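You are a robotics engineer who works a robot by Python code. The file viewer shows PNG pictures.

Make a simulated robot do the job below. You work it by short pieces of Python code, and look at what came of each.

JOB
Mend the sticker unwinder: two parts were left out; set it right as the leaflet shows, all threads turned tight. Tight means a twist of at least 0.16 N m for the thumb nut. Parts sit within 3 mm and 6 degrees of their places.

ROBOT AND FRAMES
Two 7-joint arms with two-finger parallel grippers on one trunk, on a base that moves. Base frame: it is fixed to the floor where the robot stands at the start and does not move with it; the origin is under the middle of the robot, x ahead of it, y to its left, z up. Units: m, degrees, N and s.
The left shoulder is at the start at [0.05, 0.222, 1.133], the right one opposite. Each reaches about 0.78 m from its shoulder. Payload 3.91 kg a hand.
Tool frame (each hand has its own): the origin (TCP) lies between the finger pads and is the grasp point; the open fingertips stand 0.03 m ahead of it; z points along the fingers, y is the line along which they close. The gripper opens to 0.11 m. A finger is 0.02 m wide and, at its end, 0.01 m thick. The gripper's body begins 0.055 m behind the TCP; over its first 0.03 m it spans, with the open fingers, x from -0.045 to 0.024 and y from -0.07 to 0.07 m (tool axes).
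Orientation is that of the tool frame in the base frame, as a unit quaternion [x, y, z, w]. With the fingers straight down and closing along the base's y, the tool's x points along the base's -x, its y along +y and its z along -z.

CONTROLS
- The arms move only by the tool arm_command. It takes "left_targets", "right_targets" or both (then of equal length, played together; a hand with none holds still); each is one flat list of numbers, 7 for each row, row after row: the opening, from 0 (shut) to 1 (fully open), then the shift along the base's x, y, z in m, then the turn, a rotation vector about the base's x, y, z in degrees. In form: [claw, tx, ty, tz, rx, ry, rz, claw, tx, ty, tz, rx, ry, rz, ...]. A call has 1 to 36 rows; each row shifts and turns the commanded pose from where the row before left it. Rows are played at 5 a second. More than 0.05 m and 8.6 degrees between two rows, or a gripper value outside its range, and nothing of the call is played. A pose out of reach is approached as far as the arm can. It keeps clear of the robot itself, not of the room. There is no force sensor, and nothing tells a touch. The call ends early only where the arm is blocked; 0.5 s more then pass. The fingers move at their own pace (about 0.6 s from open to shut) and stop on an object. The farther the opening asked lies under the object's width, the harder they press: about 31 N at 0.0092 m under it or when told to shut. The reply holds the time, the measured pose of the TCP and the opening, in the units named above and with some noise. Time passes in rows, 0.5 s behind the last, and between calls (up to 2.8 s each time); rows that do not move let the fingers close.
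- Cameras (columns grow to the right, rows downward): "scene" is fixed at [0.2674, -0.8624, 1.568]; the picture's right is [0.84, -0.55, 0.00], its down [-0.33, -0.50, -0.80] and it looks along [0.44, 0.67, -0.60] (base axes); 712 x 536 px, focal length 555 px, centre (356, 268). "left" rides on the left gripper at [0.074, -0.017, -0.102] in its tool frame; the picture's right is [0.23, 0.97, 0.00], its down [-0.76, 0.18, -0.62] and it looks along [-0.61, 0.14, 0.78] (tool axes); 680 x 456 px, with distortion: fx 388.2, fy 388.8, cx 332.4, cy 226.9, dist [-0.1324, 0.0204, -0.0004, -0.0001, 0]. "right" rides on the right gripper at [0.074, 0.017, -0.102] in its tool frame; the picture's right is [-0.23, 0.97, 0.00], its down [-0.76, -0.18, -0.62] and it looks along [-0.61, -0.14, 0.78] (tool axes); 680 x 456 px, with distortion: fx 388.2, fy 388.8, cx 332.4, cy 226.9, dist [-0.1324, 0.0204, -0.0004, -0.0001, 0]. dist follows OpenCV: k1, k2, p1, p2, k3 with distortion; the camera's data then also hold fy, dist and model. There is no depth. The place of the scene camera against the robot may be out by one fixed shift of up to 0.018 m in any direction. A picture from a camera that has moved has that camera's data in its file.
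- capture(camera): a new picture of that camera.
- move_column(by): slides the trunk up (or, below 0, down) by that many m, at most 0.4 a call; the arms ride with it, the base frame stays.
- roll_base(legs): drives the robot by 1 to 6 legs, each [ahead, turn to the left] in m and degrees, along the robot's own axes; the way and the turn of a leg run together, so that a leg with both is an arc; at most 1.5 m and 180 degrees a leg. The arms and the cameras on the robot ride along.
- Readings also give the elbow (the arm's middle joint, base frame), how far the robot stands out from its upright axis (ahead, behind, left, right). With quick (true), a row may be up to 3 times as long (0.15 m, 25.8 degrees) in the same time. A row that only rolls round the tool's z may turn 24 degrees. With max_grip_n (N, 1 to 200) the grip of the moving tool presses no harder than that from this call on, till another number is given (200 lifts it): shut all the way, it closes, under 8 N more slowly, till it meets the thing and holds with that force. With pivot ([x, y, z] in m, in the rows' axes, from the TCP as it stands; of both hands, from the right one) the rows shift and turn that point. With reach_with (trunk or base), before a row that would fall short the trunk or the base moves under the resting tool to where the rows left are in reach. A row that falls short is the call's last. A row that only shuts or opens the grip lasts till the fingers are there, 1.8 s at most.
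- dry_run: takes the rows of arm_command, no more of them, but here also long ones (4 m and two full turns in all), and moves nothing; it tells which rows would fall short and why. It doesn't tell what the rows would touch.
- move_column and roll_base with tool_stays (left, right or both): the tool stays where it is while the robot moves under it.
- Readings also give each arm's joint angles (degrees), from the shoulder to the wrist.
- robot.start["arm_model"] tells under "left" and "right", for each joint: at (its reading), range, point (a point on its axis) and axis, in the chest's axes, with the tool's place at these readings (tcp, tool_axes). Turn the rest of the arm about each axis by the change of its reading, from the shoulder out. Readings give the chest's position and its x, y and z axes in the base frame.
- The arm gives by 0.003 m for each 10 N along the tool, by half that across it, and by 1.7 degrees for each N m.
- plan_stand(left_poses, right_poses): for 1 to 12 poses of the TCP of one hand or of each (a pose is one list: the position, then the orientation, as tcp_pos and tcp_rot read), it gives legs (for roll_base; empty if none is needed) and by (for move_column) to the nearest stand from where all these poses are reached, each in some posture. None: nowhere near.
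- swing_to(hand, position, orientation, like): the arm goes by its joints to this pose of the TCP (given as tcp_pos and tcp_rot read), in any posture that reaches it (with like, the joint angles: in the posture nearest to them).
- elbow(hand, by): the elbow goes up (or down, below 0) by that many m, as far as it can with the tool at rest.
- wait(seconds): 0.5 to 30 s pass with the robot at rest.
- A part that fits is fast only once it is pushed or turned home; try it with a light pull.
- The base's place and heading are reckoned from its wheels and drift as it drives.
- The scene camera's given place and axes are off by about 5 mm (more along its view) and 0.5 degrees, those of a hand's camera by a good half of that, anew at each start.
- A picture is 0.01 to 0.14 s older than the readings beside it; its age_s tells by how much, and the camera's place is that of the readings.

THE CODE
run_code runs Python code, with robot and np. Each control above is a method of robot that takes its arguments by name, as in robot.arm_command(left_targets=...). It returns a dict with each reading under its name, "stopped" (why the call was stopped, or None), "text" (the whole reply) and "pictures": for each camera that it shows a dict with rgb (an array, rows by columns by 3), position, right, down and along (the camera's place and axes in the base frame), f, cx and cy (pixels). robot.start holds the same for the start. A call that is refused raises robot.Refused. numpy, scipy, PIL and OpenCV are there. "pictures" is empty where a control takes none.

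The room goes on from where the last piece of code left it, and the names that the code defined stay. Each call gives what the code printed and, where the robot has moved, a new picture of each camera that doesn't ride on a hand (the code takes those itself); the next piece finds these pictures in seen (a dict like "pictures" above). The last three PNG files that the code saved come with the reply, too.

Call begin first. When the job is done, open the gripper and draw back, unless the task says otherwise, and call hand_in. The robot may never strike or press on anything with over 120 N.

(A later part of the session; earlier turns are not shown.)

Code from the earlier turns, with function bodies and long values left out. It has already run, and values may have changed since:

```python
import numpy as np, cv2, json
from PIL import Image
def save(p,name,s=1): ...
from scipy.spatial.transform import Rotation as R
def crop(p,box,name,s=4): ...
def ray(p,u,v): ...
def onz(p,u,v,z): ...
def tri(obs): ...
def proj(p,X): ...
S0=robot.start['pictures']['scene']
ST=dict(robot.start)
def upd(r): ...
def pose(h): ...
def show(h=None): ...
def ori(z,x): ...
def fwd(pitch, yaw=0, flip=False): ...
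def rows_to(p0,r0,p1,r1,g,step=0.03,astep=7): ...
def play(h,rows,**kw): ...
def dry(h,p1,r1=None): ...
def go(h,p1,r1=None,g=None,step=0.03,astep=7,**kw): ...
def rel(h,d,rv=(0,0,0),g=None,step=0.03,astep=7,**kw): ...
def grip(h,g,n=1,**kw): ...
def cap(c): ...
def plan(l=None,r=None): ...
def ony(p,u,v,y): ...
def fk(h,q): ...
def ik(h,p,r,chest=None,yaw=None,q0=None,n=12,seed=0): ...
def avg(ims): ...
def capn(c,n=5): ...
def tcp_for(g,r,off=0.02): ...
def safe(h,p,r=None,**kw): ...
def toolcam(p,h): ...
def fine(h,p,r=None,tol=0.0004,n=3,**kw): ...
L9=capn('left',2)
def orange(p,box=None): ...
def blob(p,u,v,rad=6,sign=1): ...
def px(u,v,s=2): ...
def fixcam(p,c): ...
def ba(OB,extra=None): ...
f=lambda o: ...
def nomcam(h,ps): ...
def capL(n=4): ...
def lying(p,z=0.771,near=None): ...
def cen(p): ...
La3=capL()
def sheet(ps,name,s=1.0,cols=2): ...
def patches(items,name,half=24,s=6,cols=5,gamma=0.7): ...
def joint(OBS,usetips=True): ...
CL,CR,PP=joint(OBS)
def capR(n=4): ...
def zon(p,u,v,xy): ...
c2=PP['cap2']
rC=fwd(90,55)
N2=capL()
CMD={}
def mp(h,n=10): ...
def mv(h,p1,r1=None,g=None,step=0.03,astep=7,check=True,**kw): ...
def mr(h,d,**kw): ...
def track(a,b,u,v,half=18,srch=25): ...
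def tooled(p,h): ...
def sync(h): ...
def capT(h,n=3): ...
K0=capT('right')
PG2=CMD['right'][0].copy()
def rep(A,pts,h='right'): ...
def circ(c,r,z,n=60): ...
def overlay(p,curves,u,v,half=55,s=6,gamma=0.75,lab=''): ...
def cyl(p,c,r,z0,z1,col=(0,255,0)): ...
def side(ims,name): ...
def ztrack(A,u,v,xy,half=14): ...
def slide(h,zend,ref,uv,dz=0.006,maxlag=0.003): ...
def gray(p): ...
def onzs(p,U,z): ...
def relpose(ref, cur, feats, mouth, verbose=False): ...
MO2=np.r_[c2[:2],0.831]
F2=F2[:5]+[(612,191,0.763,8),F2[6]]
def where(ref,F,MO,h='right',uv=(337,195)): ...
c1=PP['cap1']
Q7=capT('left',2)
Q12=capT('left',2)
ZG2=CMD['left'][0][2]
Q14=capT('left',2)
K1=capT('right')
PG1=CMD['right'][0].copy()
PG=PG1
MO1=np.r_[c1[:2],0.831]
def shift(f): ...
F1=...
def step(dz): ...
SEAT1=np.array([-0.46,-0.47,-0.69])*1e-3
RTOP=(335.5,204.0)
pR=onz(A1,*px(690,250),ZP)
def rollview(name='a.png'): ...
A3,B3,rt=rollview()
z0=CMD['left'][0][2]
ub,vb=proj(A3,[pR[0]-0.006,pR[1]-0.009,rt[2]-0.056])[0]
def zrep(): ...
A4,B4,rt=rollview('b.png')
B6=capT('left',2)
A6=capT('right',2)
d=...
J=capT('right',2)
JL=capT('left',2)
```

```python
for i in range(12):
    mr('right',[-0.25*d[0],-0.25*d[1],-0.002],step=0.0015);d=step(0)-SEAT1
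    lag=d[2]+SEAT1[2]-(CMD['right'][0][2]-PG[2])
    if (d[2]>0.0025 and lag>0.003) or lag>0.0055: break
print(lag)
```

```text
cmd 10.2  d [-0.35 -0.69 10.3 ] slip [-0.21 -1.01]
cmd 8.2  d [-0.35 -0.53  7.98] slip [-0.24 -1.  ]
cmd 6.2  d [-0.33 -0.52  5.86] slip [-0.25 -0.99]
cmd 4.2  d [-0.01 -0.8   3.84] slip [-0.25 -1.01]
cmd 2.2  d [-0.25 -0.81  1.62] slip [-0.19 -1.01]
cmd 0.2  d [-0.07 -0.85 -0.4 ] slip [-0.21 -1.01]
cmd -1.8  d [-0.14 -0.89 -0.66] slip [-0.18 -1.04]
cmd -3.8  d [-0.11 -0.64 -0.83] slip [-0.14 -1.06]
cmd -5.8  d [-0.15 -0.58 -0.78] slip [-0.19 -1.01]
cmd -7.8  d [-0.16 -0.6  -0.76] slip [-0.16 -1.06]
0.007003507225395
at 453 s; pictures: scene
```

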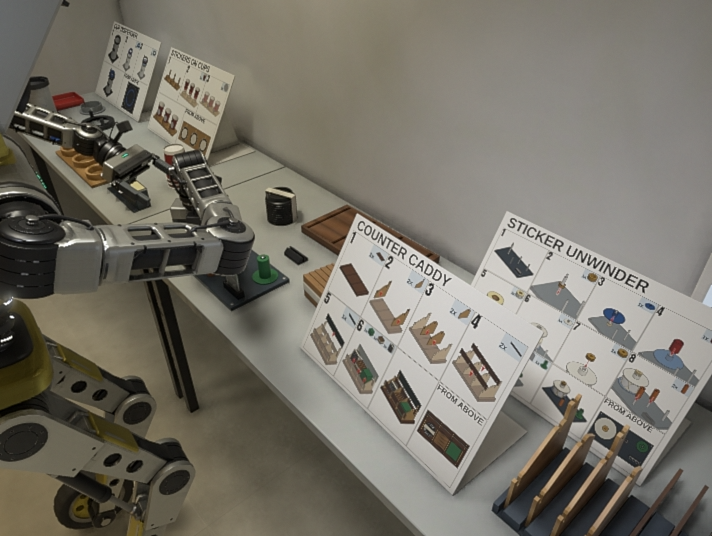

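```python
step(0.004);step(0.0022)
play('right',[[g,0,0,0,0,0,0] for g in (0.22,0.22,0.3)]);upd(robot.wait(seconds=2))
def pulltest():
    step(0.0005)
    grip('right',0.0,1);d0=step(0);mx=0
    for i in range(3):
        d=step(0.0005);mx=max(mx,d[2]-d0[2])
    step(-0.0015)
    print('max rise mm',round(mx*1e3,2));return mx
mx=pulltest()
```

```text
cmd -3.8  d [-0.28 -0.66 -0.61] slip [-0.15 -1.04]
cmd -1.6  d [-0.31 -0.57 -0.44] slip [-0.18 -1.04]
cmd -1.1  d [-0.19 -1.08 -1.5 ] slip [-1.78  0.29]
cmd -1.1  d [-0.61 -0.76 -1.35] slip [-0.63  0.04]
cmd -0.6  d [-0.61 -0.76 -1.35] slip [-0.63  0.05]
cmd -0.1  d [-0.61 -0.73 -1.33] slip [-0.62  0.04]
cmd 0.4  d [-0.63 -0.71 -1.31] slip [-0.62  0.04]
cmd -1.1  d [-0.62 -0.72 -1.35] slip [-0.62  0.04]
max rise mm 0.04
at 464 s; pictures: scene
```

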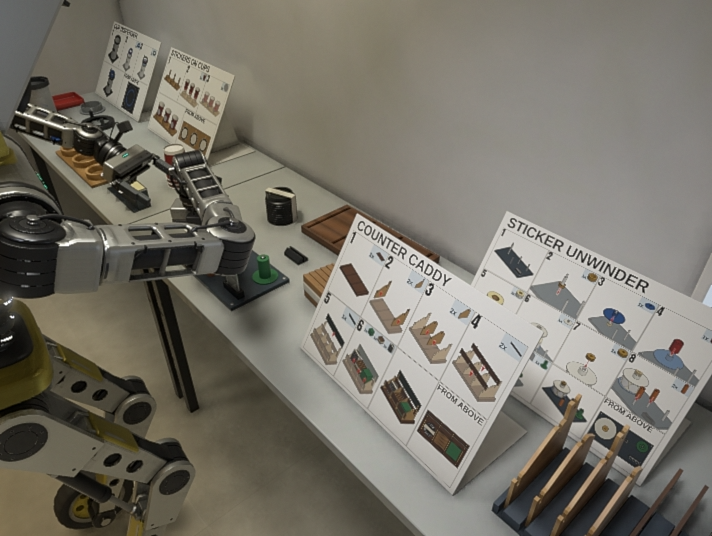

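```python
play('right',[[g,0,0,0,0,0,0] for g in (0.22,0.22,0.3)])
mr('right',[0,0,0.04],step=0.01)
mv('right',PG2+[0,0,0.04],rC,step=0.02)
KR,FR,MR,PG=K0,[f for f in F2 if f[:2]!=(249,189)],MO2,PG2
mv('right',PG2+[0.0003,0.0003,0.004],rC,step=0.008);d=step(0)
mr('right',[-d[0],-d[1],-d[2]-0.0005]);d=step(0)
mx=pulltest()
```

```text
cmd 4.0  d [ 0.52 -1.88  4.76] slip [-3.36 -8.  ]
cmd -1.3  d [ 0.35  1.04 -0.  ] slip [1.36 0.88]
cmd -0.8  d [0.47 1.07 0.11] slip [1.22 0.8 ]
cmd -0.8  d [ 0.62  0.94 -0.  ] slip [0.43 0.93]
cmd -0.3  d [ 0.62  0.94 -0.  ] slip [0.43 0.93]
cmd 0.2  d [0.68 0.92 0.03] slip [0.44 0.94]
cmd 0.7  d [0.68 0.92 0.03] slip [0.5  0.93]
cmd -0.8  d [0.68 0.92 0.03] slip [0.42 0.94]
max rise mm 0.04
at 477 s; pictures: scene
```

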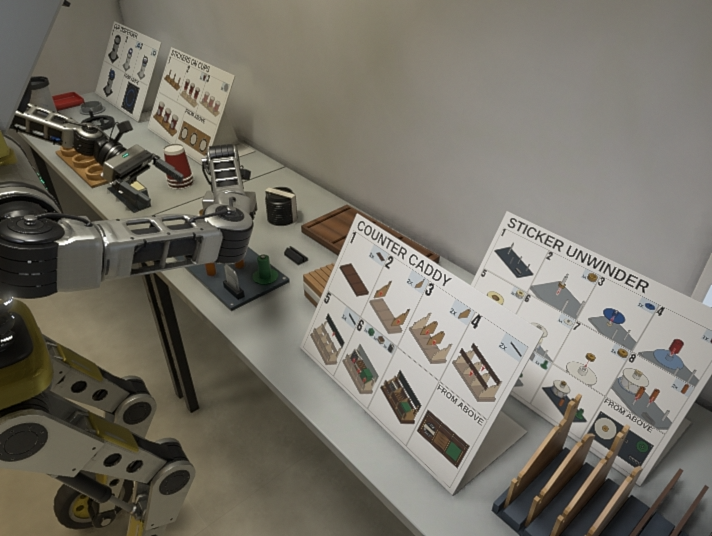

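```python
play('right',[[g,0,0,0,0,0,0] for g in (0.22,0.22,0.3)])
mr('right',[0,0,0.04],step=0.01);mr('right',[0,0,0.05])
mv('right',[0.55,0.11,0.97],fwd(45,62),g=1.0)
mv('right',[0.525,0.135,0.915],fwd(3,68));show('right')
NU=PP['nut']
mv('left',[0.55,0.34,0.99],fwd(55,-30))
rN=fwd(90,-10)
mv('left',[NU[0],NU[1],0.95],rN,g=0.5);show('left')
A9=capT('right',4);B9=capT('left',4)
save(A9,'a.png',2)
u,v=proj(A9,NU)[0];u2,v2=proj(B9,NU)[0]
side([overlay(A9,[(circ(NU,0.017,z),(0,255,0)) for z in (0.8775,0.865)],u,v+15,45,7),overlay(B9,[(circ(NU,0.017,0.8775),(0,255,0))],u2,v2,52,6)],'b.png')
```

```text
right p [0.5248 0.1341 0.9174] z [ 0.378  0.925 -0.05 ] y [ 0.926 -0.378  0.001] w 0.1099 q [21.4, 43.0, -60.4, 122.3, -152.7, 5.7, 11.8] elb [0.3383, -0.3051, 0.9249]
left p [0.5903 0.3046 0.9523] z [-0.006 -0.001 -1.   ] y [-0.175 -0.985  0.003] w 0.0552 q [69.8, 39.8, -62.9, 103.2, -102.3, 106.7, 43.3] elb [0.4126, 0.5136, 1.0648]
at 489 s; pictures: scene, a.png, b.png
```

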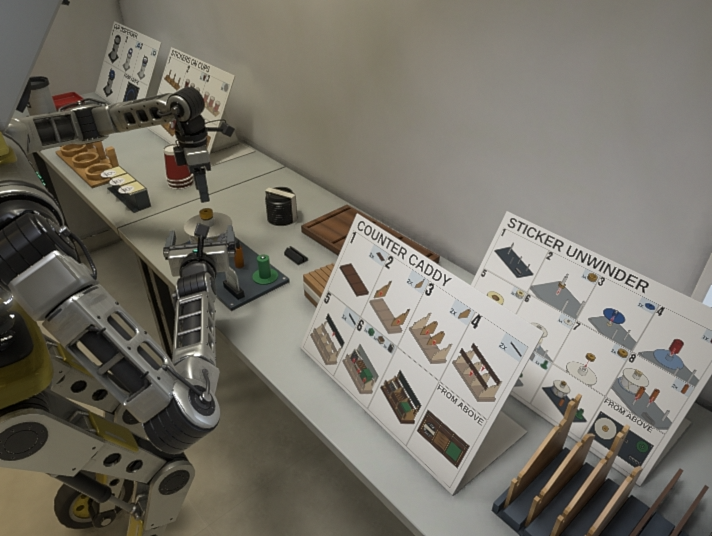

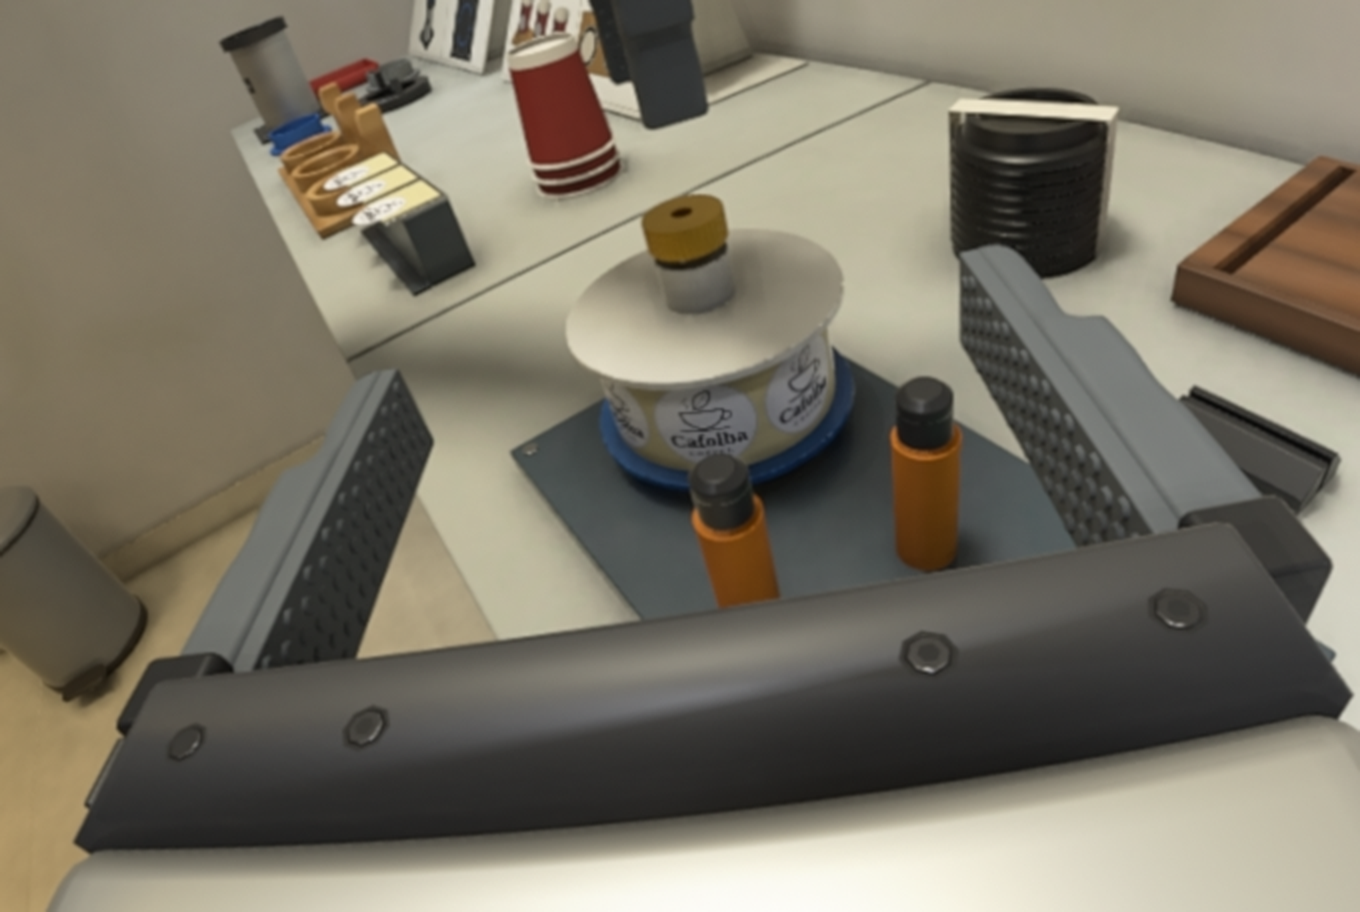

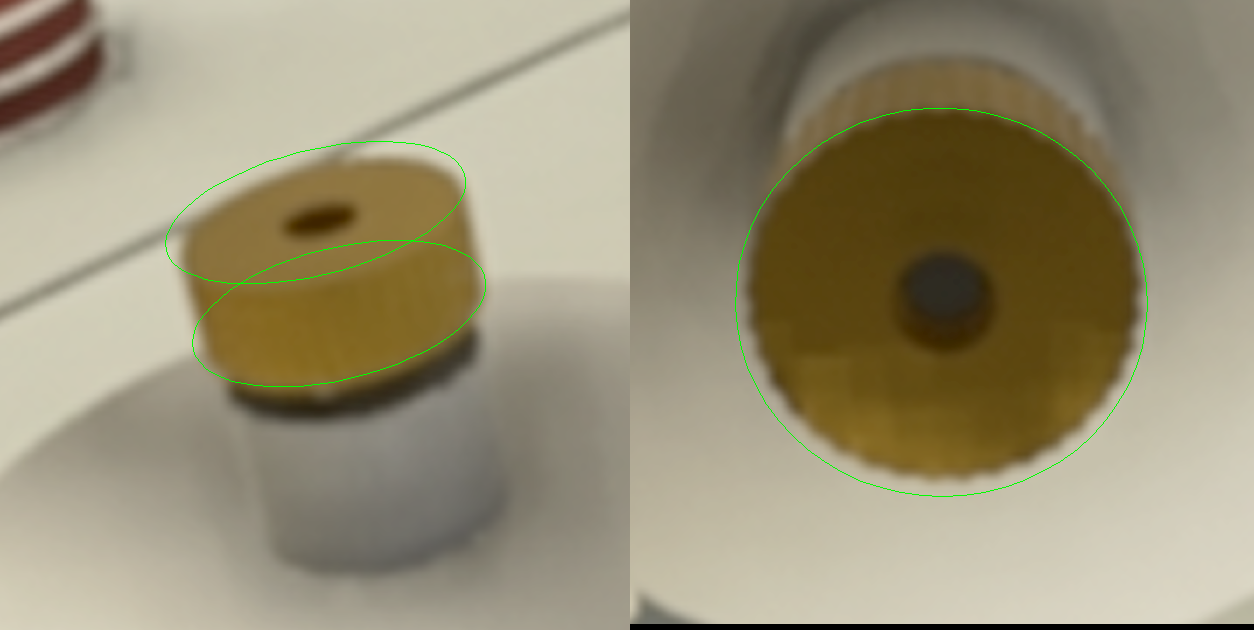

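```python
Xn=onz(B9,u2+(944-630-311.5)/6,v2+(299-311.5)/6,0.877);off=pose('left')[0]-CMD['left'][0];print(Xn,off)
tg=np.r_[Xn[:2],0.897]-off
mv('left',tg+[0,0,0.02],step=0.012,g=0.42);mv('left',tg,step=0.006);show('left')
B10=capT('left',4);A10=capT('right',2)
T10=tooled(B10,'left');uu,vv=proj(T10,[0,0,0.02])[0]
side([overlay(B10,[],uu,vv,70,5),overlay(A10,[],u,v,50,7)],'a.png');print(uu,vv)
```

```text
[0.5913 0.3055 0.877 ] [-0.0001 -0.0012  0.0024]
left p [0.5917 0.3046 0.8966] z [-0.002  0.    -1.   ] y [-0.179 -0.984  0.   ] w 0.0462 q [67.3, 41.5, -70.0, 102.3, -105.6, 97.8, 42.1] elb [0.4043, 0.52, 1.0532]
332.6753581100045 174.43076925502635
at 492 s; pictures: scene, a.png
```

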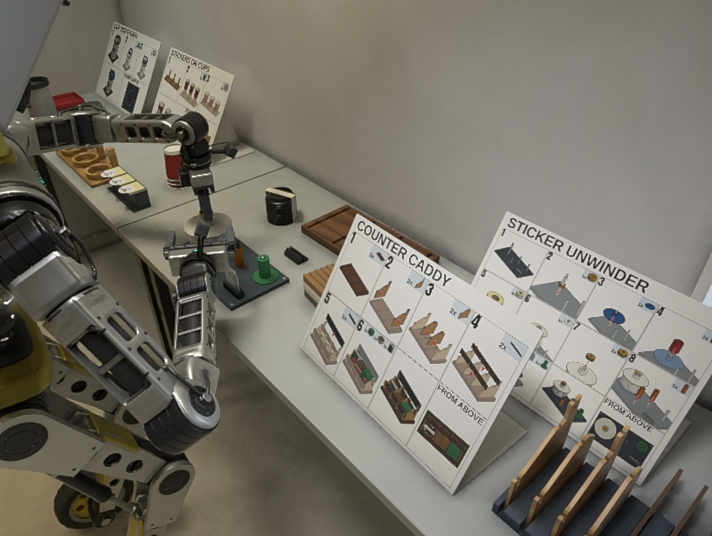

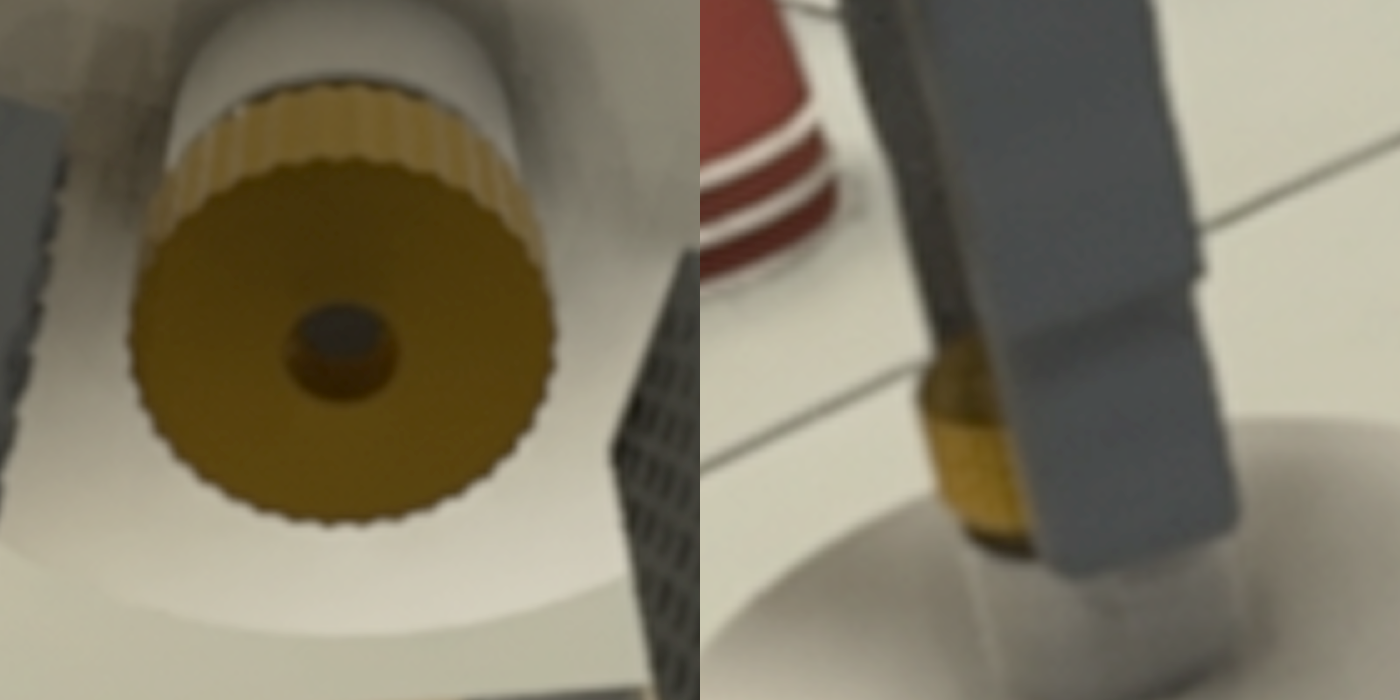

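```python
from scipy.ndimage import map_coordinates
def knurl(p,N=None,show_=False):
    T=tooled(p,'left');g=p['rgb'][...,2].astype(float)
    a=np.radians(np.arange(135,225,0.5));rs=np.arange(0.0125,0.0195,0.0001)
    P=np.array([[r*np.cos(t),r*np.sin(t),0.020] for t in a for r in rs]);q=proj(T,P)
    V=map_coordinates(g,[q[:,1],q[:,0]],order=3).reshape(len(a),len(rs))
    lo=V[:,:5].mean(1,keepdims=True);hi=V[:,-5:].mean(1,keepdims=True)
    e=rs[0]+(1-np.clip((V-lo)/(hi-lo),0,1)).sum(1)*0.0001
    A=np.c_[np.ones_like(a),np.cos(a),np.sin(a),np.cos(2*a),np.sin(2*a)];res=e-A@np.linalg.lstsq(A,e,rcond=None)[0]
    w=np.hanning(len(a))
    if N is None:
        Ns=np.arange(24,60);amp=[abs((res*w*np.exp(-1j*n*(a-np.pi))).sum()) for n in Ns];return Ns[np.argmax(amp)]
    c=(res*w*np.exp(-1j*N*(a-np.pi))).sum()/w.sum()*2
    return round(float(-np.degrees(np.angle(c))/N),2),round(float(abs(c)*1e3),3)
NT=knurl(B10);print(NT,knurl(B10,NT))
grip('left',0.0,1,max_grip_n=10);show('left')
def twist(deg,dz=0,astep=3):
    p,r=CMD['left'];mv('left',p+[0,0,dz],R.from_euler('z',deg,degrees=True)*r,check=False,astep=astep)
    B=capT('left',2);M=pose('left')[1].as_matrix()
    print('yaw %.1f'%np.degrees(np.arctan2(M[1,0],M[0,0])),'knurl',knurl(B,NT),'w',ST['left_width'],'z',pose('left')[0][2],'q7',ST['left_joint angles'][6]);return B
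Bs=[twist(0)]
for i in range(5): Bs.append(twist(-3))
side([overlay(Bs[i],[],uu,vv,60,4) for i in (0,1,5)],'a.png')
```

```text
37 (2.56, 0.14)
left p [0.5918 0.3047 0.8975] z [ 0.002  0.002 -1.   ] y [-0.175 -0.985 -0.002] w 0.0311 q [67.3, 41.5, -70.0, 102.4, -105.7, 97.8, 42.2] elb [0.3969, 0.5194, 1.0528]
yaw -10.0 knurl (-0.24, 0.147) w 0.0311 z 0.8975 q7 42.2
yaw -12.7 knurl (-2.66, 0.144) w 0.0313 z 0.8974 q7 39.5
yaw -15.5 knurl (4.12, 0.138) w 0.0314 z 0.8974 q7 36.7
yaw -18.6 knurl (1.27, 0.143) w 0.0315 z 0.8974 q7 33.7
yaw -21.7 knurl (-1.74, 0.122) w 0.0315 z 0.8974 q7 30.7
yaw -24.7 knurl (-4.64, 0.117) w 0.0316 z 0.8968 q7 27.5
at 500 s; pictures: scene, a.png
```

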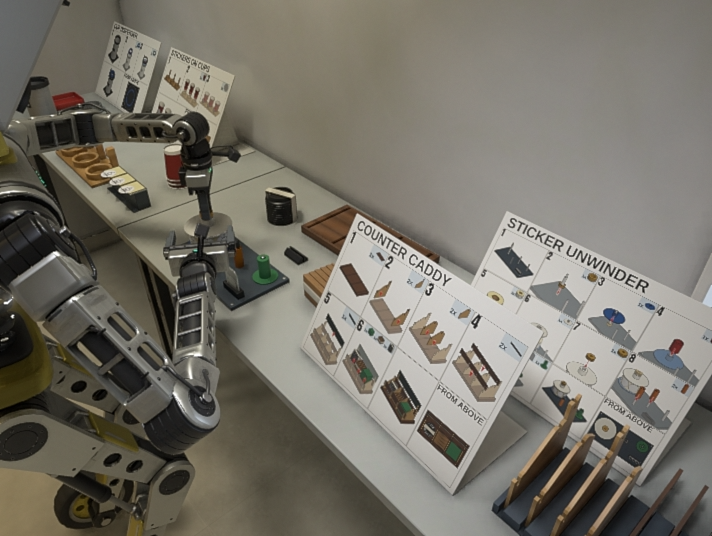

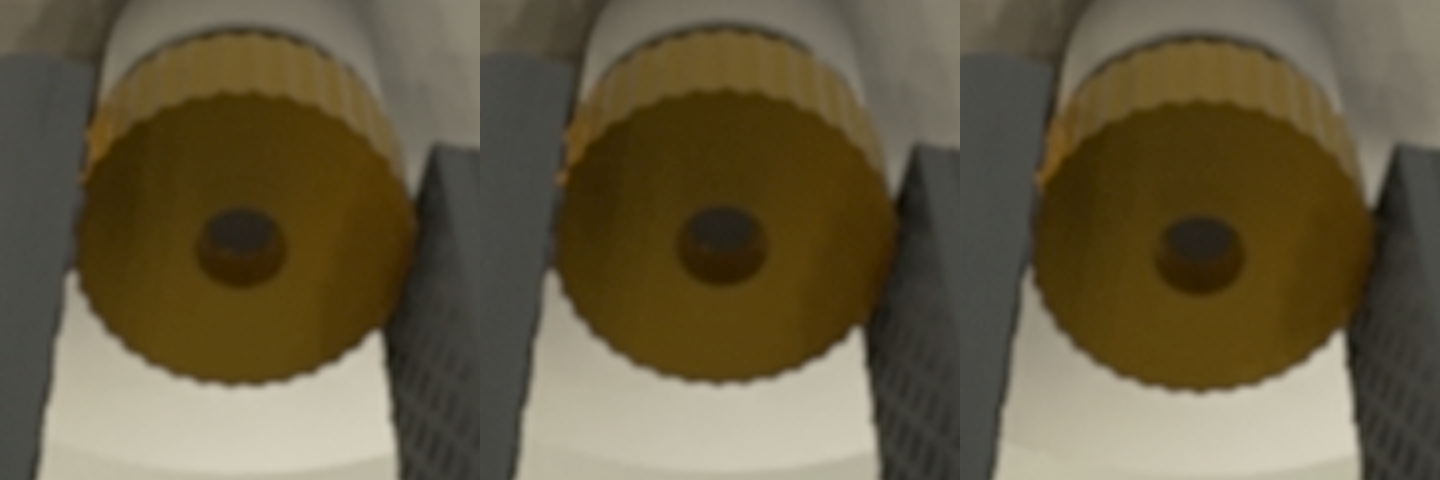

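```python
grip('left',0.38,2,max_grip_n=16)
Bs=[twist(0)]
grip('left',0.0,1,max_grip_n=16)
Bs=[twist(0)]
for i in range(6): Bs.append(twist(-3))
side([overlay(Bs[i],[],uu,vv,60,4) for i in (0,1,6)],'a.png')
```

```text
yaw -24.7 knurl (-4.72, 0.113) w 0.0413 z 0.8968 q7 27.5
yaw -24.7 knurl (-4.76, 0.108) w 0.0316 z 0.8968 q7 27.5
yaw -27.9 knurl (2.01, 0.101) w 0.0315 z 0.8968 q7 24.5
yaw -31.2 knurl (-0.95, 0.105) w 0.0311 z 0.8968 q7 21.3
yaw -34.2 knurl (-3.97, 0.098) w 0.0303 z 0.8968 q7 18.4
yaw -36.7 knurl (3.02, 0.103) w 0.0303 z 0.8968 q7 16.0
yaw -39.5 knurl (0.55, 0.124) w 0.0307 z 0.8968 q7 13.2
yaw -42.7 knurl (-2.76, 0.102) w 0.0311 z 0.8967 q7 10.0
at 509 s; pictures: scene, a.png
```

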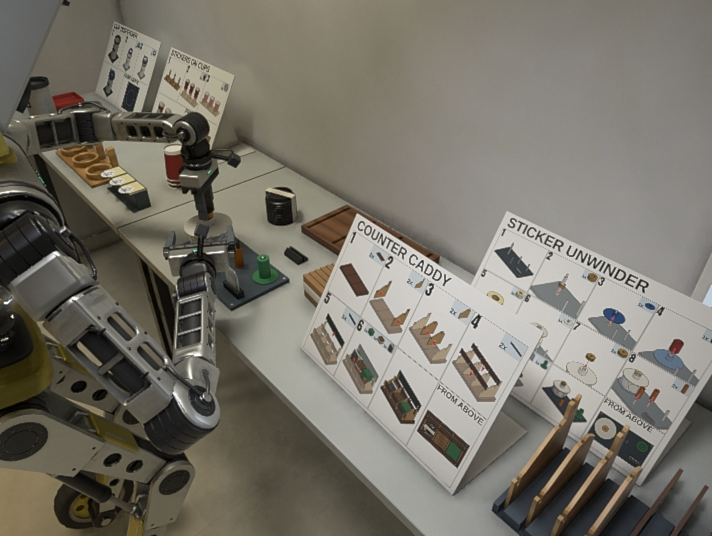

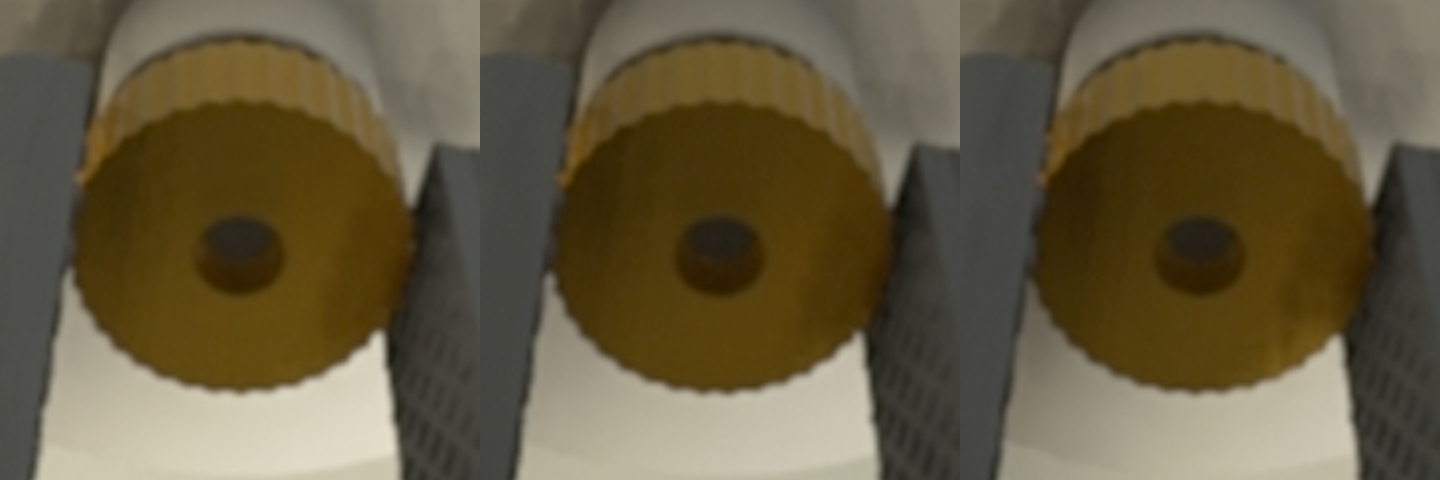

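```python
Bref=capT('left',3);z0=CMD['left'][0][2]
for i in range(10):
    mr('left',[0,0,-0.001]);upd(robot.wait(seconds=0.5));B=cap('left');t,m=track(Bref,B,uu,vv+3,14,12)
    print('cmd %.1f'%((CMD['left'][0][2]-z0)*1e3),'px',t.round(2),m,'w',ST['left_width'])
    if t[1]>2.5: break
print('px per mm',(proj(T10,[0,0,0.019])-proj(T10,[0,0,0.020]))[0])
```

```text
cmd -1.0 px [0.05 0.06] 0.99 w 0.0311
cmd -2.0 px [ 0.11 -0.  ] 0.99 w 0.0311
cmd -3.0 px [ 0.08 -0.  ] 0.99 w 0.0311
cmd -4.0 px [0.12 0.06] 0.99 w 0.0311
cmd -5.0 px [0.09 0.04] 0.99 w 0.0311
cmd -6.0 px [0.03 0.53] 0.98 w 0.0311
cmd -7.0 px [0.09 0.85] 0.99 w 0.0311
cmd -8.0 px [-0.15  3.08] 0.99 w 0.0308
px per mm [0.0146 1.386 ]
at 517 s; pictures: scene
```

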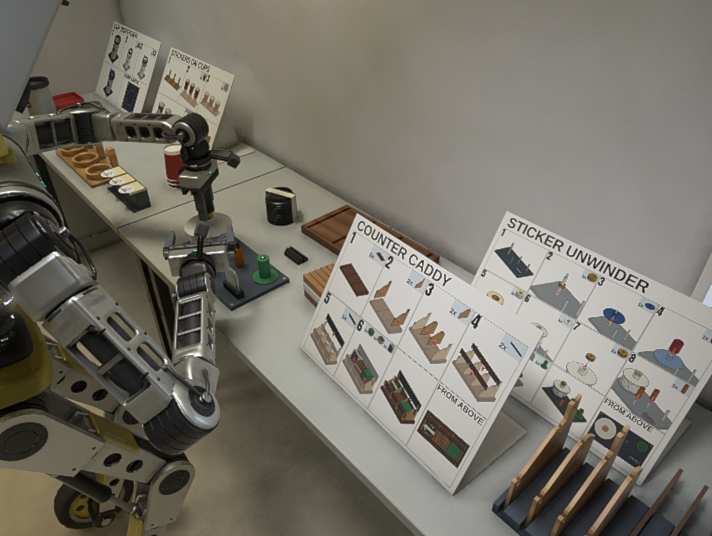

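```python
mr('left',[0,0,0.005],step=0.002)
grip('left',0.42,2,max_grip_n=200)
mr('left',[0,0,0.04],step=0.01);mr('left',[0,0,0.04])
side([overlay(L9,[],342,182,42,6,lab='fallen roller, first top'),overlay(Q12,[],331,203,42,6,lab='fallen roller, other end'),overlay(La3,[],337,191,42,6,lab='other roller top')],'a.png')
side([overlay(N2,[],337,199,42,6,lab='other roller top'),overlay(Q7,[],341,147,42,6,lab='fallen roller, other end'),overlay(Q14,[],336,204,42,6,lab='fallen roller, other end')],'b.png')
```

```text
at 521 s; pictures: scene, a.png, b.png
```

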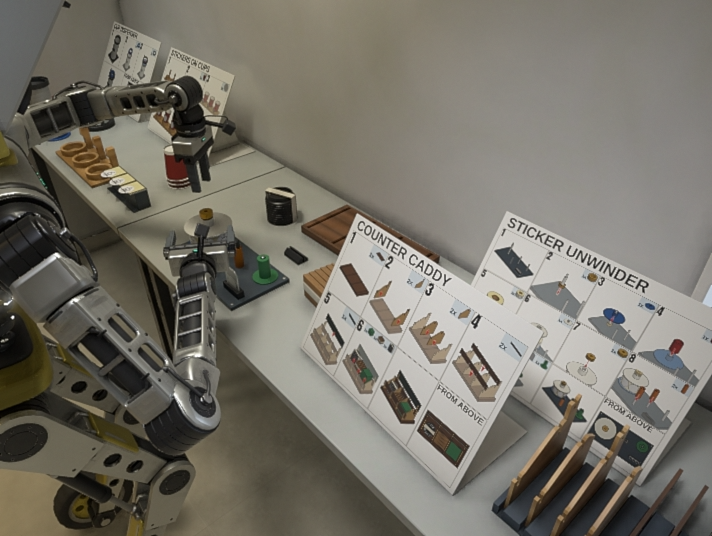

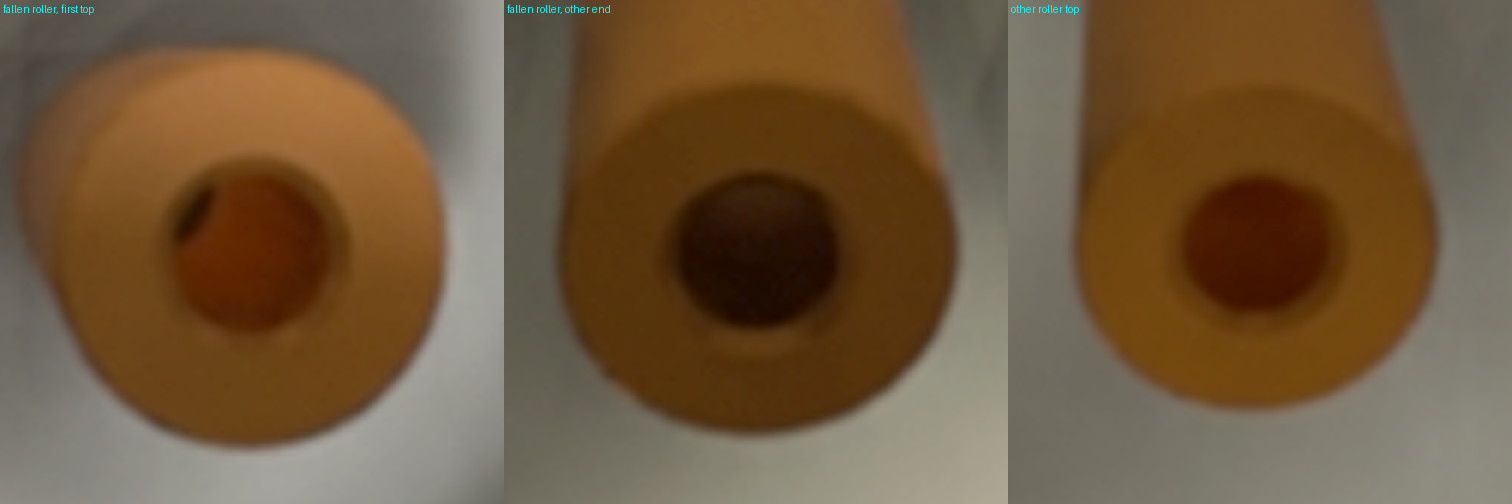

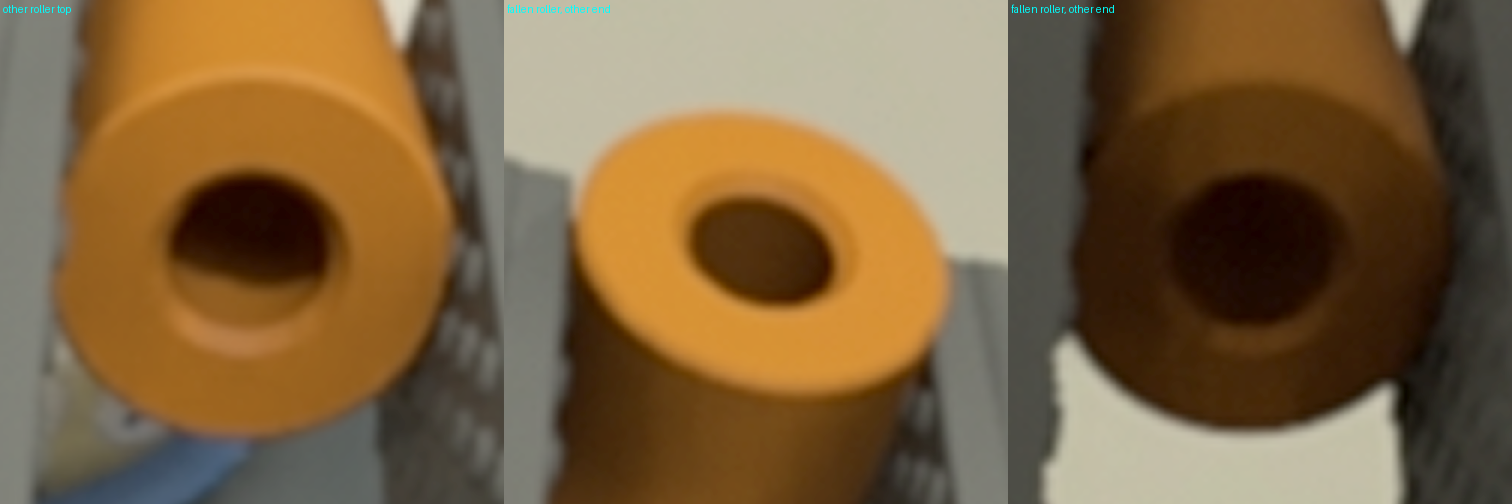

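```python
mv('left',[0.54,0.38,1.0],fwd(55,-35),g=1.0)
mv('left',[0.50,0.36,0.95],fwd(25,-55))
mv('right',[0.55,0.11,0.97],fwd(45,62),g=0.34)
def rolltest(PGx,F,K,MO):
    global KR,FR,MR,PG
    KR,FR,MR,PG=K,F,MO,PGx
    mv('right',PGx+[0,0,0.05],rC,g=0.34)
    mv('right',PGx+[0,0,0.0],rC,step=0.012);d=step(0)
    mr('right',[-d[0]*0.8,-d[1]*0.8,-0.018],step=0.005);d=step(0)
    grip('right',0.0,1);print('w',ST['right_width']);d0=step(0)
    for i in range(3): step(0.0005)
    step(-0.0015);step(-0.0015);step(0.0015)
    p=capT('right',1)
    play('right',[[g,0,0,0,0,0,0] for g in (0.25,0.25,0.34)])
    mr('right',[0,0,0.065],step=0.01);return p
pa=rolltest(PG2+[0.0003,0.0008,0],[f for f in F2 if f[:2]!=(249,189)],K0,MO2)
pb=rolltest(PG1,F1,K1,MO1)
sheet([pa,pb],'a.png',1.1)
```

```text
cmd 0.0  d [ 0.43 -0.24  1.36] slip [-1.08 -3.09]
cmd -18.0  d [  0.31   0.36 -17.16] slip [ 6.24 -7.05]
w 0.0205
cmd -18.0  d [  0.1   -0.32 -17.52] slip [-0.24  1.3 ]
cmd -17.5  d [  0.32   0.41 -17.11] slip [ 0.87 -8.  ]
cmd -17.0  d [  0.13  -0.27 -16.73] slip [-0.23  0.37]
cmd -16.5  d [  0.16  -0.23 -16.67] slip [-0.36 -0.28]
cmd -18.0  d [  0.22  -0.19 -16.69] slip [ 1.03 -8.  ]
cmd -19.5  d [  0.33   0.46 -17.07] slip [ 1.77 -8.  ]
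cmd -18.0  d [  0.28   0.51 -17.1 ] slip [ 2.02 -8.  ]
cmd 0.0  d [ 0.38 -0.13 -0.09] slip [-0.9   0.27]
cmd -18.0  d [  1.03  -2.41 -20.26] slip [-4.04 -4.31]
w 0.0202
cmd -18.0  d [  0.28  -1.23 -19.27] slip [-7.17 -8.  ]
cmd -17.5  d [  0.29  -1.28 -19.24] slip [-8 -8]
cmd -17.0  d [  0.31  -1.23 -19.27] slip [-8 -8]
cmd -16.5  d [  0.3   -1.22 -18.29] slip [-4.59 -8.  ]
cmd -18.0  d [  0.34  -1.22 -19.4 ] slip [-7.25 -8.  ]
cmd -19.5  d [  0.28  -1.04 -19.15] slip [-7.19 -8.  ]
cmd -18.0  d [  0.26  -0.94 -19.05] slip [-7.08 -8.  ]
at 557 s; pictures: scene, a.png
```

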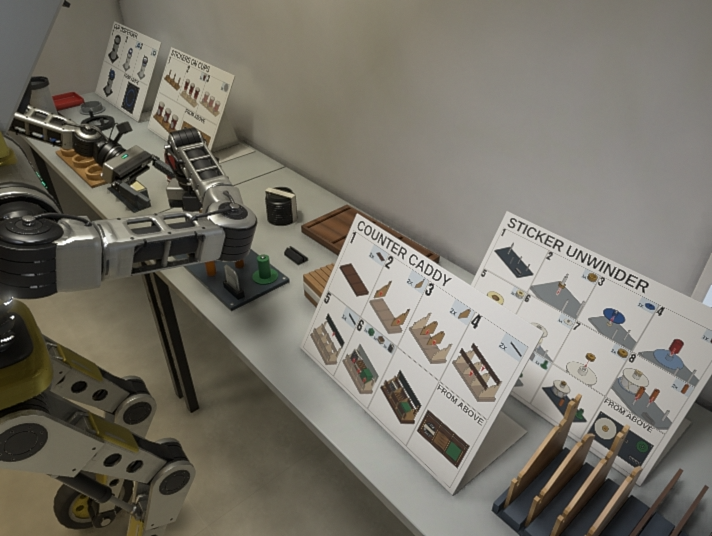

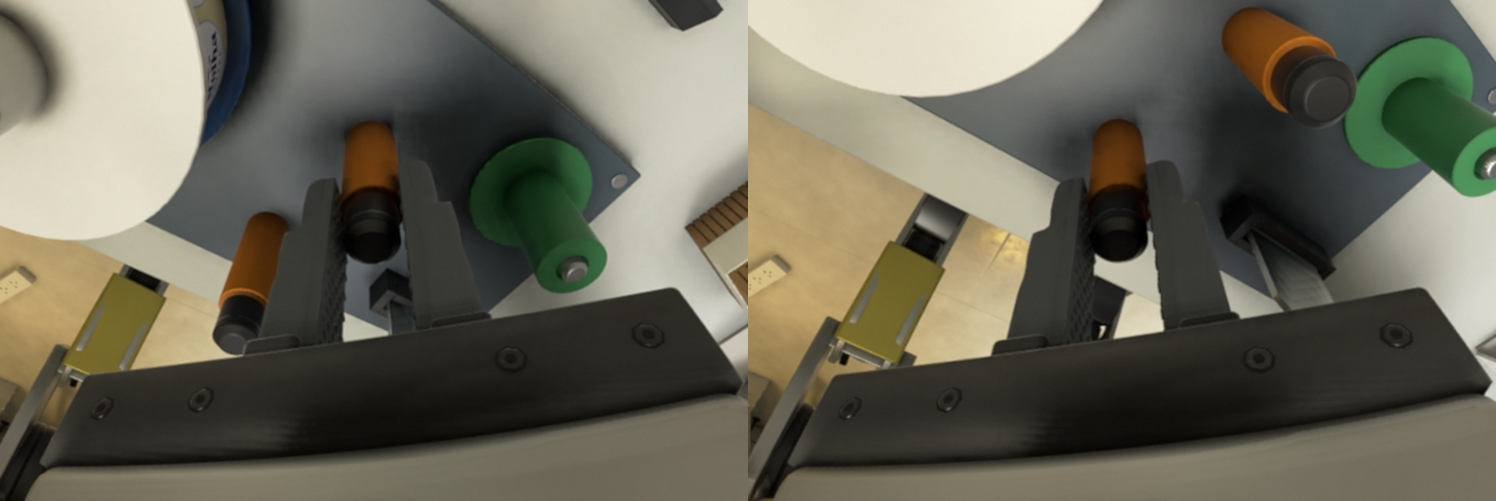

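```python
mr('right',[0,0,0.04],g=1.0)
mv('right',[0.54,0.10,0.97],fwd(45,62))
mv('right',[0.515,0.085,0.91],fwd(12,62));show('right')
Z1=capT('right',4);Z2=capT('left',4)
def model(p):
    out=[]
    for c in (c1,c2): out+=cyl(p,c,0.011,0.770,0.826)+[(circ(c,0.006,0.848),(255,0,0))]
    return out
m=(c1+c2)/2-[0,0,0.04]
side([overlay(Z1,model(Z1),*proj(Z1,m)[0],100,4),overlay(Z2,model(Z2),*proj(Z2,m)[0],80,5)],'a.png')
save(Z1,'b.png',2)
```

```text
right p [0.5152 0.0834 0.9133] z [ 0.463  0.863 -0.203] y [ 0.882 -0.471  0.008] w 0.1099 q [15.6, 52.6, -55.1, 131.9, -165.1, 15.6, 26.4] elb [0.3075, -0.3426, 0.9571]
at 562 s; pictures: scene, a.png, b.png
```

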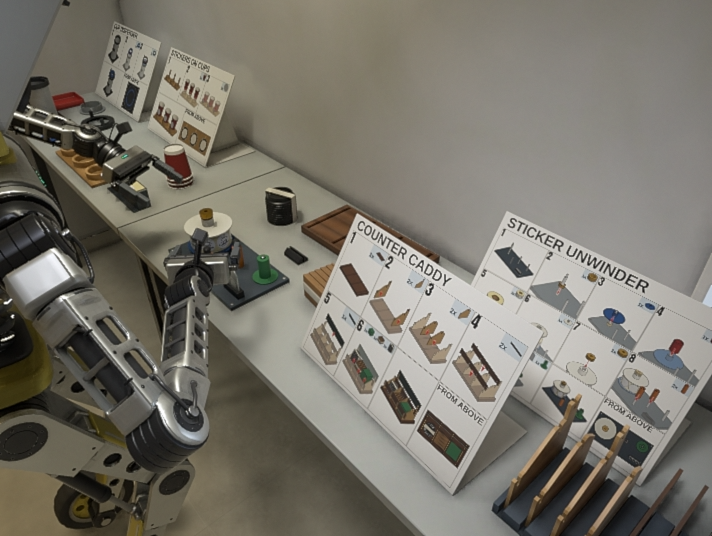

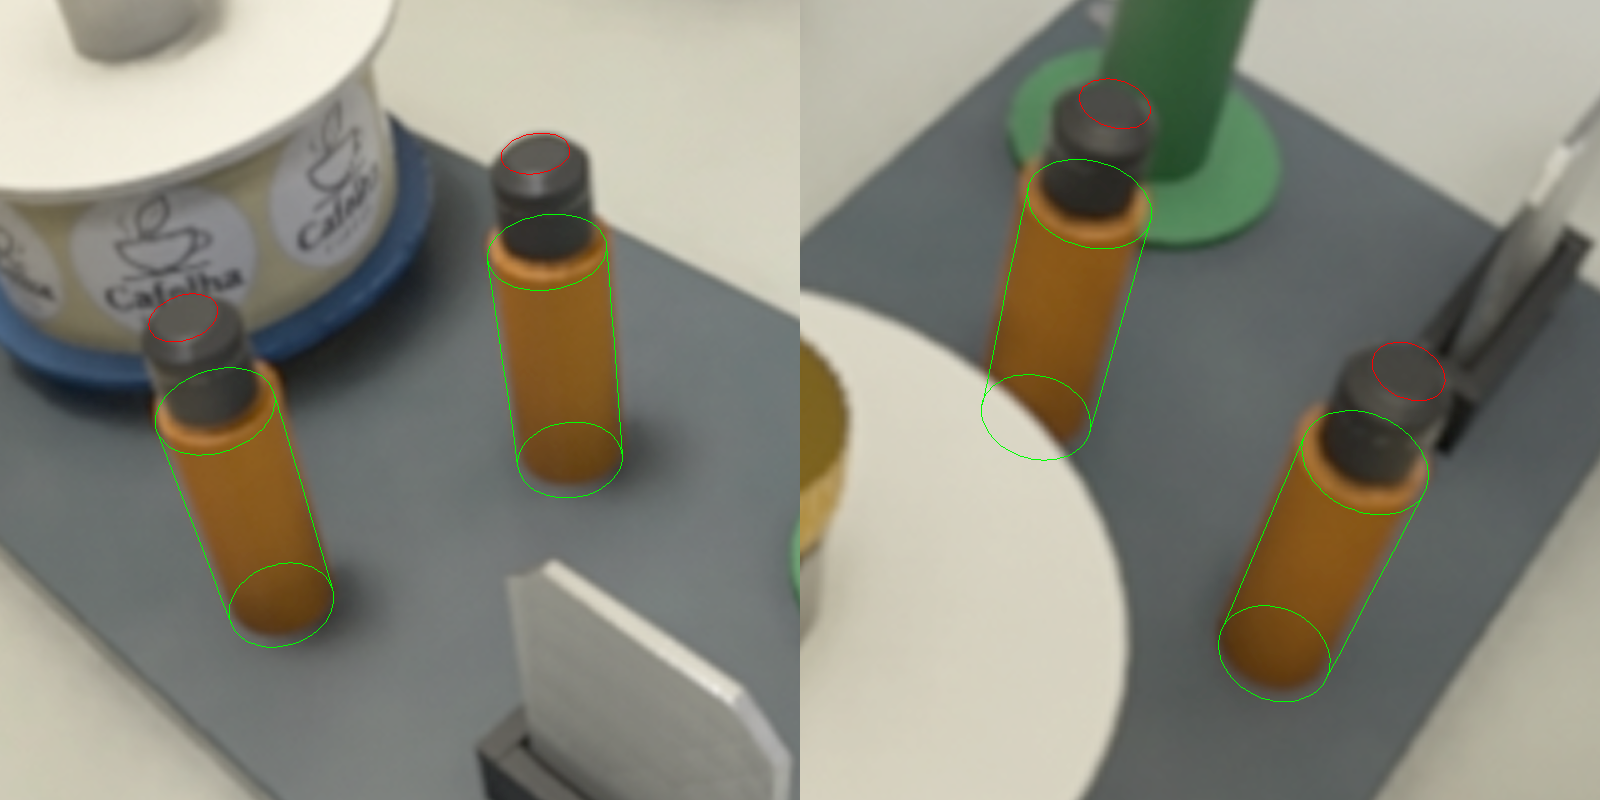

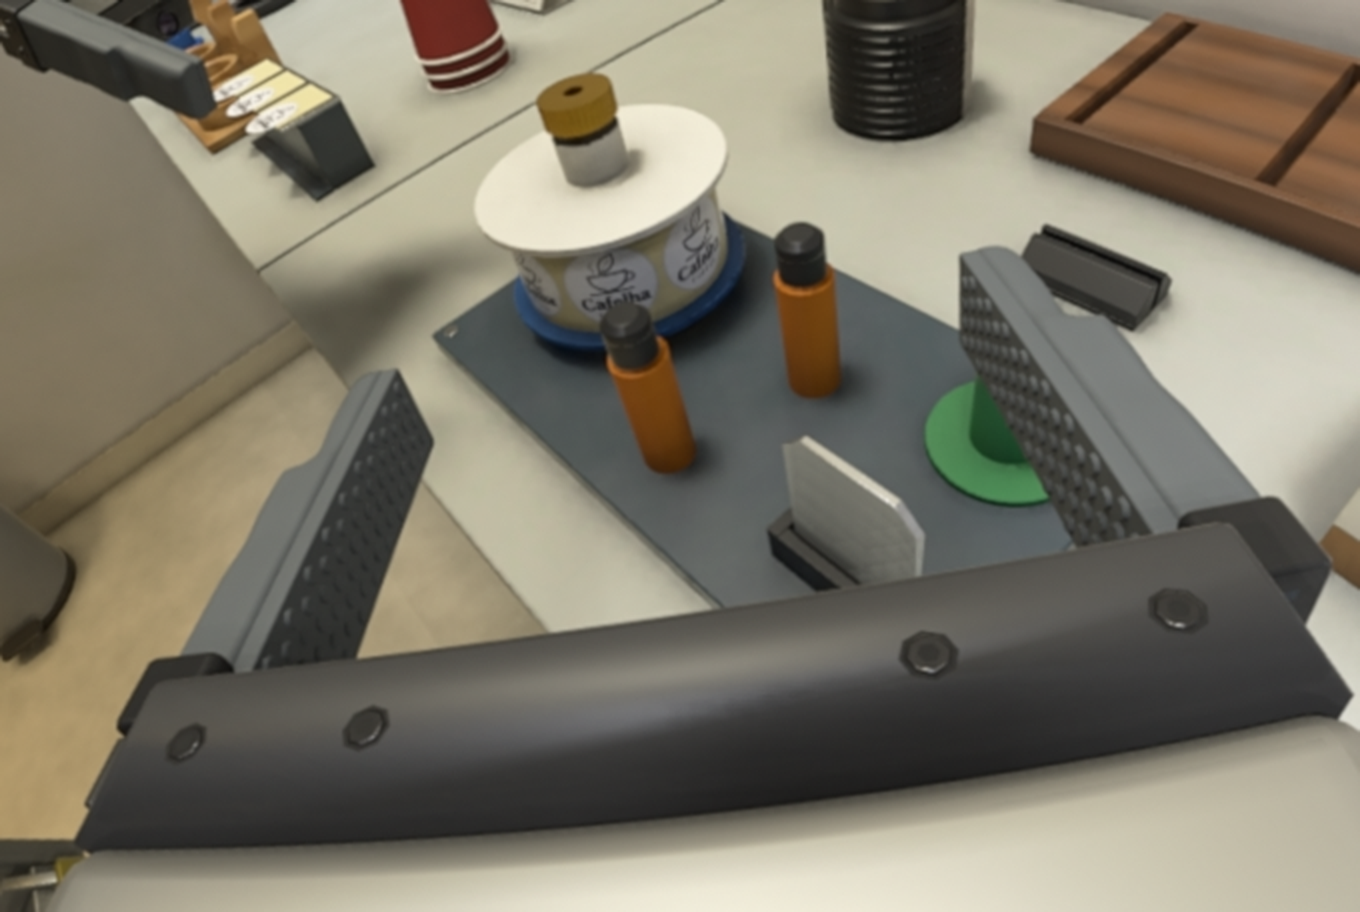

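```python
mv('right',[0.53,0.03,1.03],fwd(40,55))
mv('left',[0.54,0.40,1.05],fwd(45,-30))
r=upd(robot.roll_base(legs=[[-0.2,0]]));upd(robot.wait(seconds=2));show()
S1=robot.capture(camera='scene')['pictures']['scene']
df=np.abs(cv2.GaussianBlur(S1['rgb'],(0,0),1).astype(int)-cv2.GaussianBlur(S0['rgb'],(0,0),1).astype(int)).max(2)
Image.fromarray(np.clip(df*4,0,255).astype(np.uint8)).resize((1424,1072)).save('a.png')
crop(S1,(150,160,470,330),'b.png',4)
```

```text
Traceback (most recent call last):
  File "code100", line 2, in <module>
    mv('right',[0.53,0.03,1.03],fwd(40,55))
    ~~^^^^^^^^^^^^^^^^^^^^^^^^^^^^^^^^^^^^^
  File "code49", line 17, in mv
    if 'every row' not in t: raise RuntimeError(t)
                             ^^^^^^^^^^^^^^^^^^^^^
RuntimeError: right hand would fall short: row 3, 4 (row 3: joint 4 at its end (1 is at the shoulder); short by 0.022 m and 5.0 degrees; another posture of the arm reaches the last pose; with reach_with the robot looks for a place from which the rows are in reach)
at 562 s; pictures: scene
```

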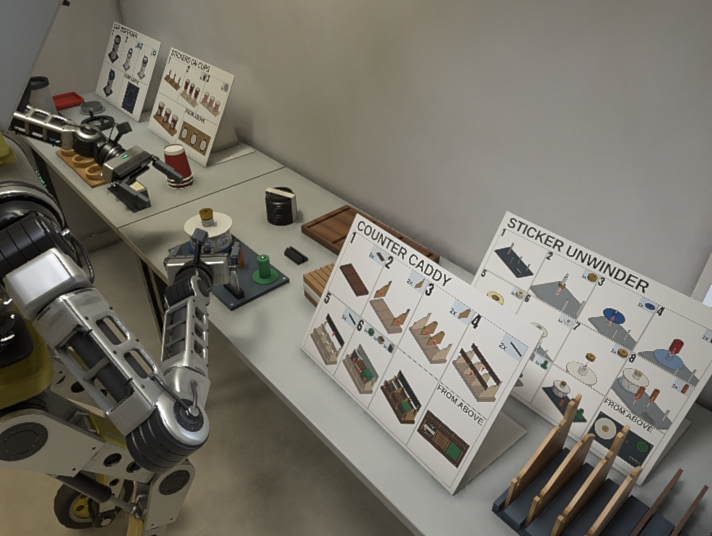

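```python
mv('right',[0.55,0.10,0.99],fwd(50,58))
mv('left',[0.55,0.39,1.02],fwd(50,-32))
r=upd(robot.roll_base(legs=[[-0.2,0]]));upd(robot.wait(seconds=2));show()
S1=robot.capture(camera='scene')['pictures']['scene']
df=np.abs(cv2.GaussianBlur(S1['rgb'],(0,0),1).astype(int)-cv2.GaussianBlur(S0['rgb'],(0,0),1).astype(int)).max(2)
Image.fromarray(np.clip(df*4,0,255).astype(np.uint8)).resize((1068,804)).save('a.png')
crop(S1,(150,160,470,330),'b.png',4)
```

```text
left p [0.3498 0.3734 1.0215] z [ 0.546 -0.339 -0.766] y [-0.528 -0.849  0.   ] w 0.1101 q [59.6, 85.5, -51.6, 129.7, -92.0, 57.9, 8.2] elb [0.0119, 0.6011, 1.129]
right p [0.3523 0.0833 0.9923] z [ 0.345  0.543 -0.766] y [ 0.849 -0.528  0.008] w 0.1099 q [59.0, 35.5, -56.9, 130.6, -121.5, 81.1, 28.3] elb [0.2643, -0.2829, 1.0172]
at 569 s; pictures: scene, a.png, b.png
```

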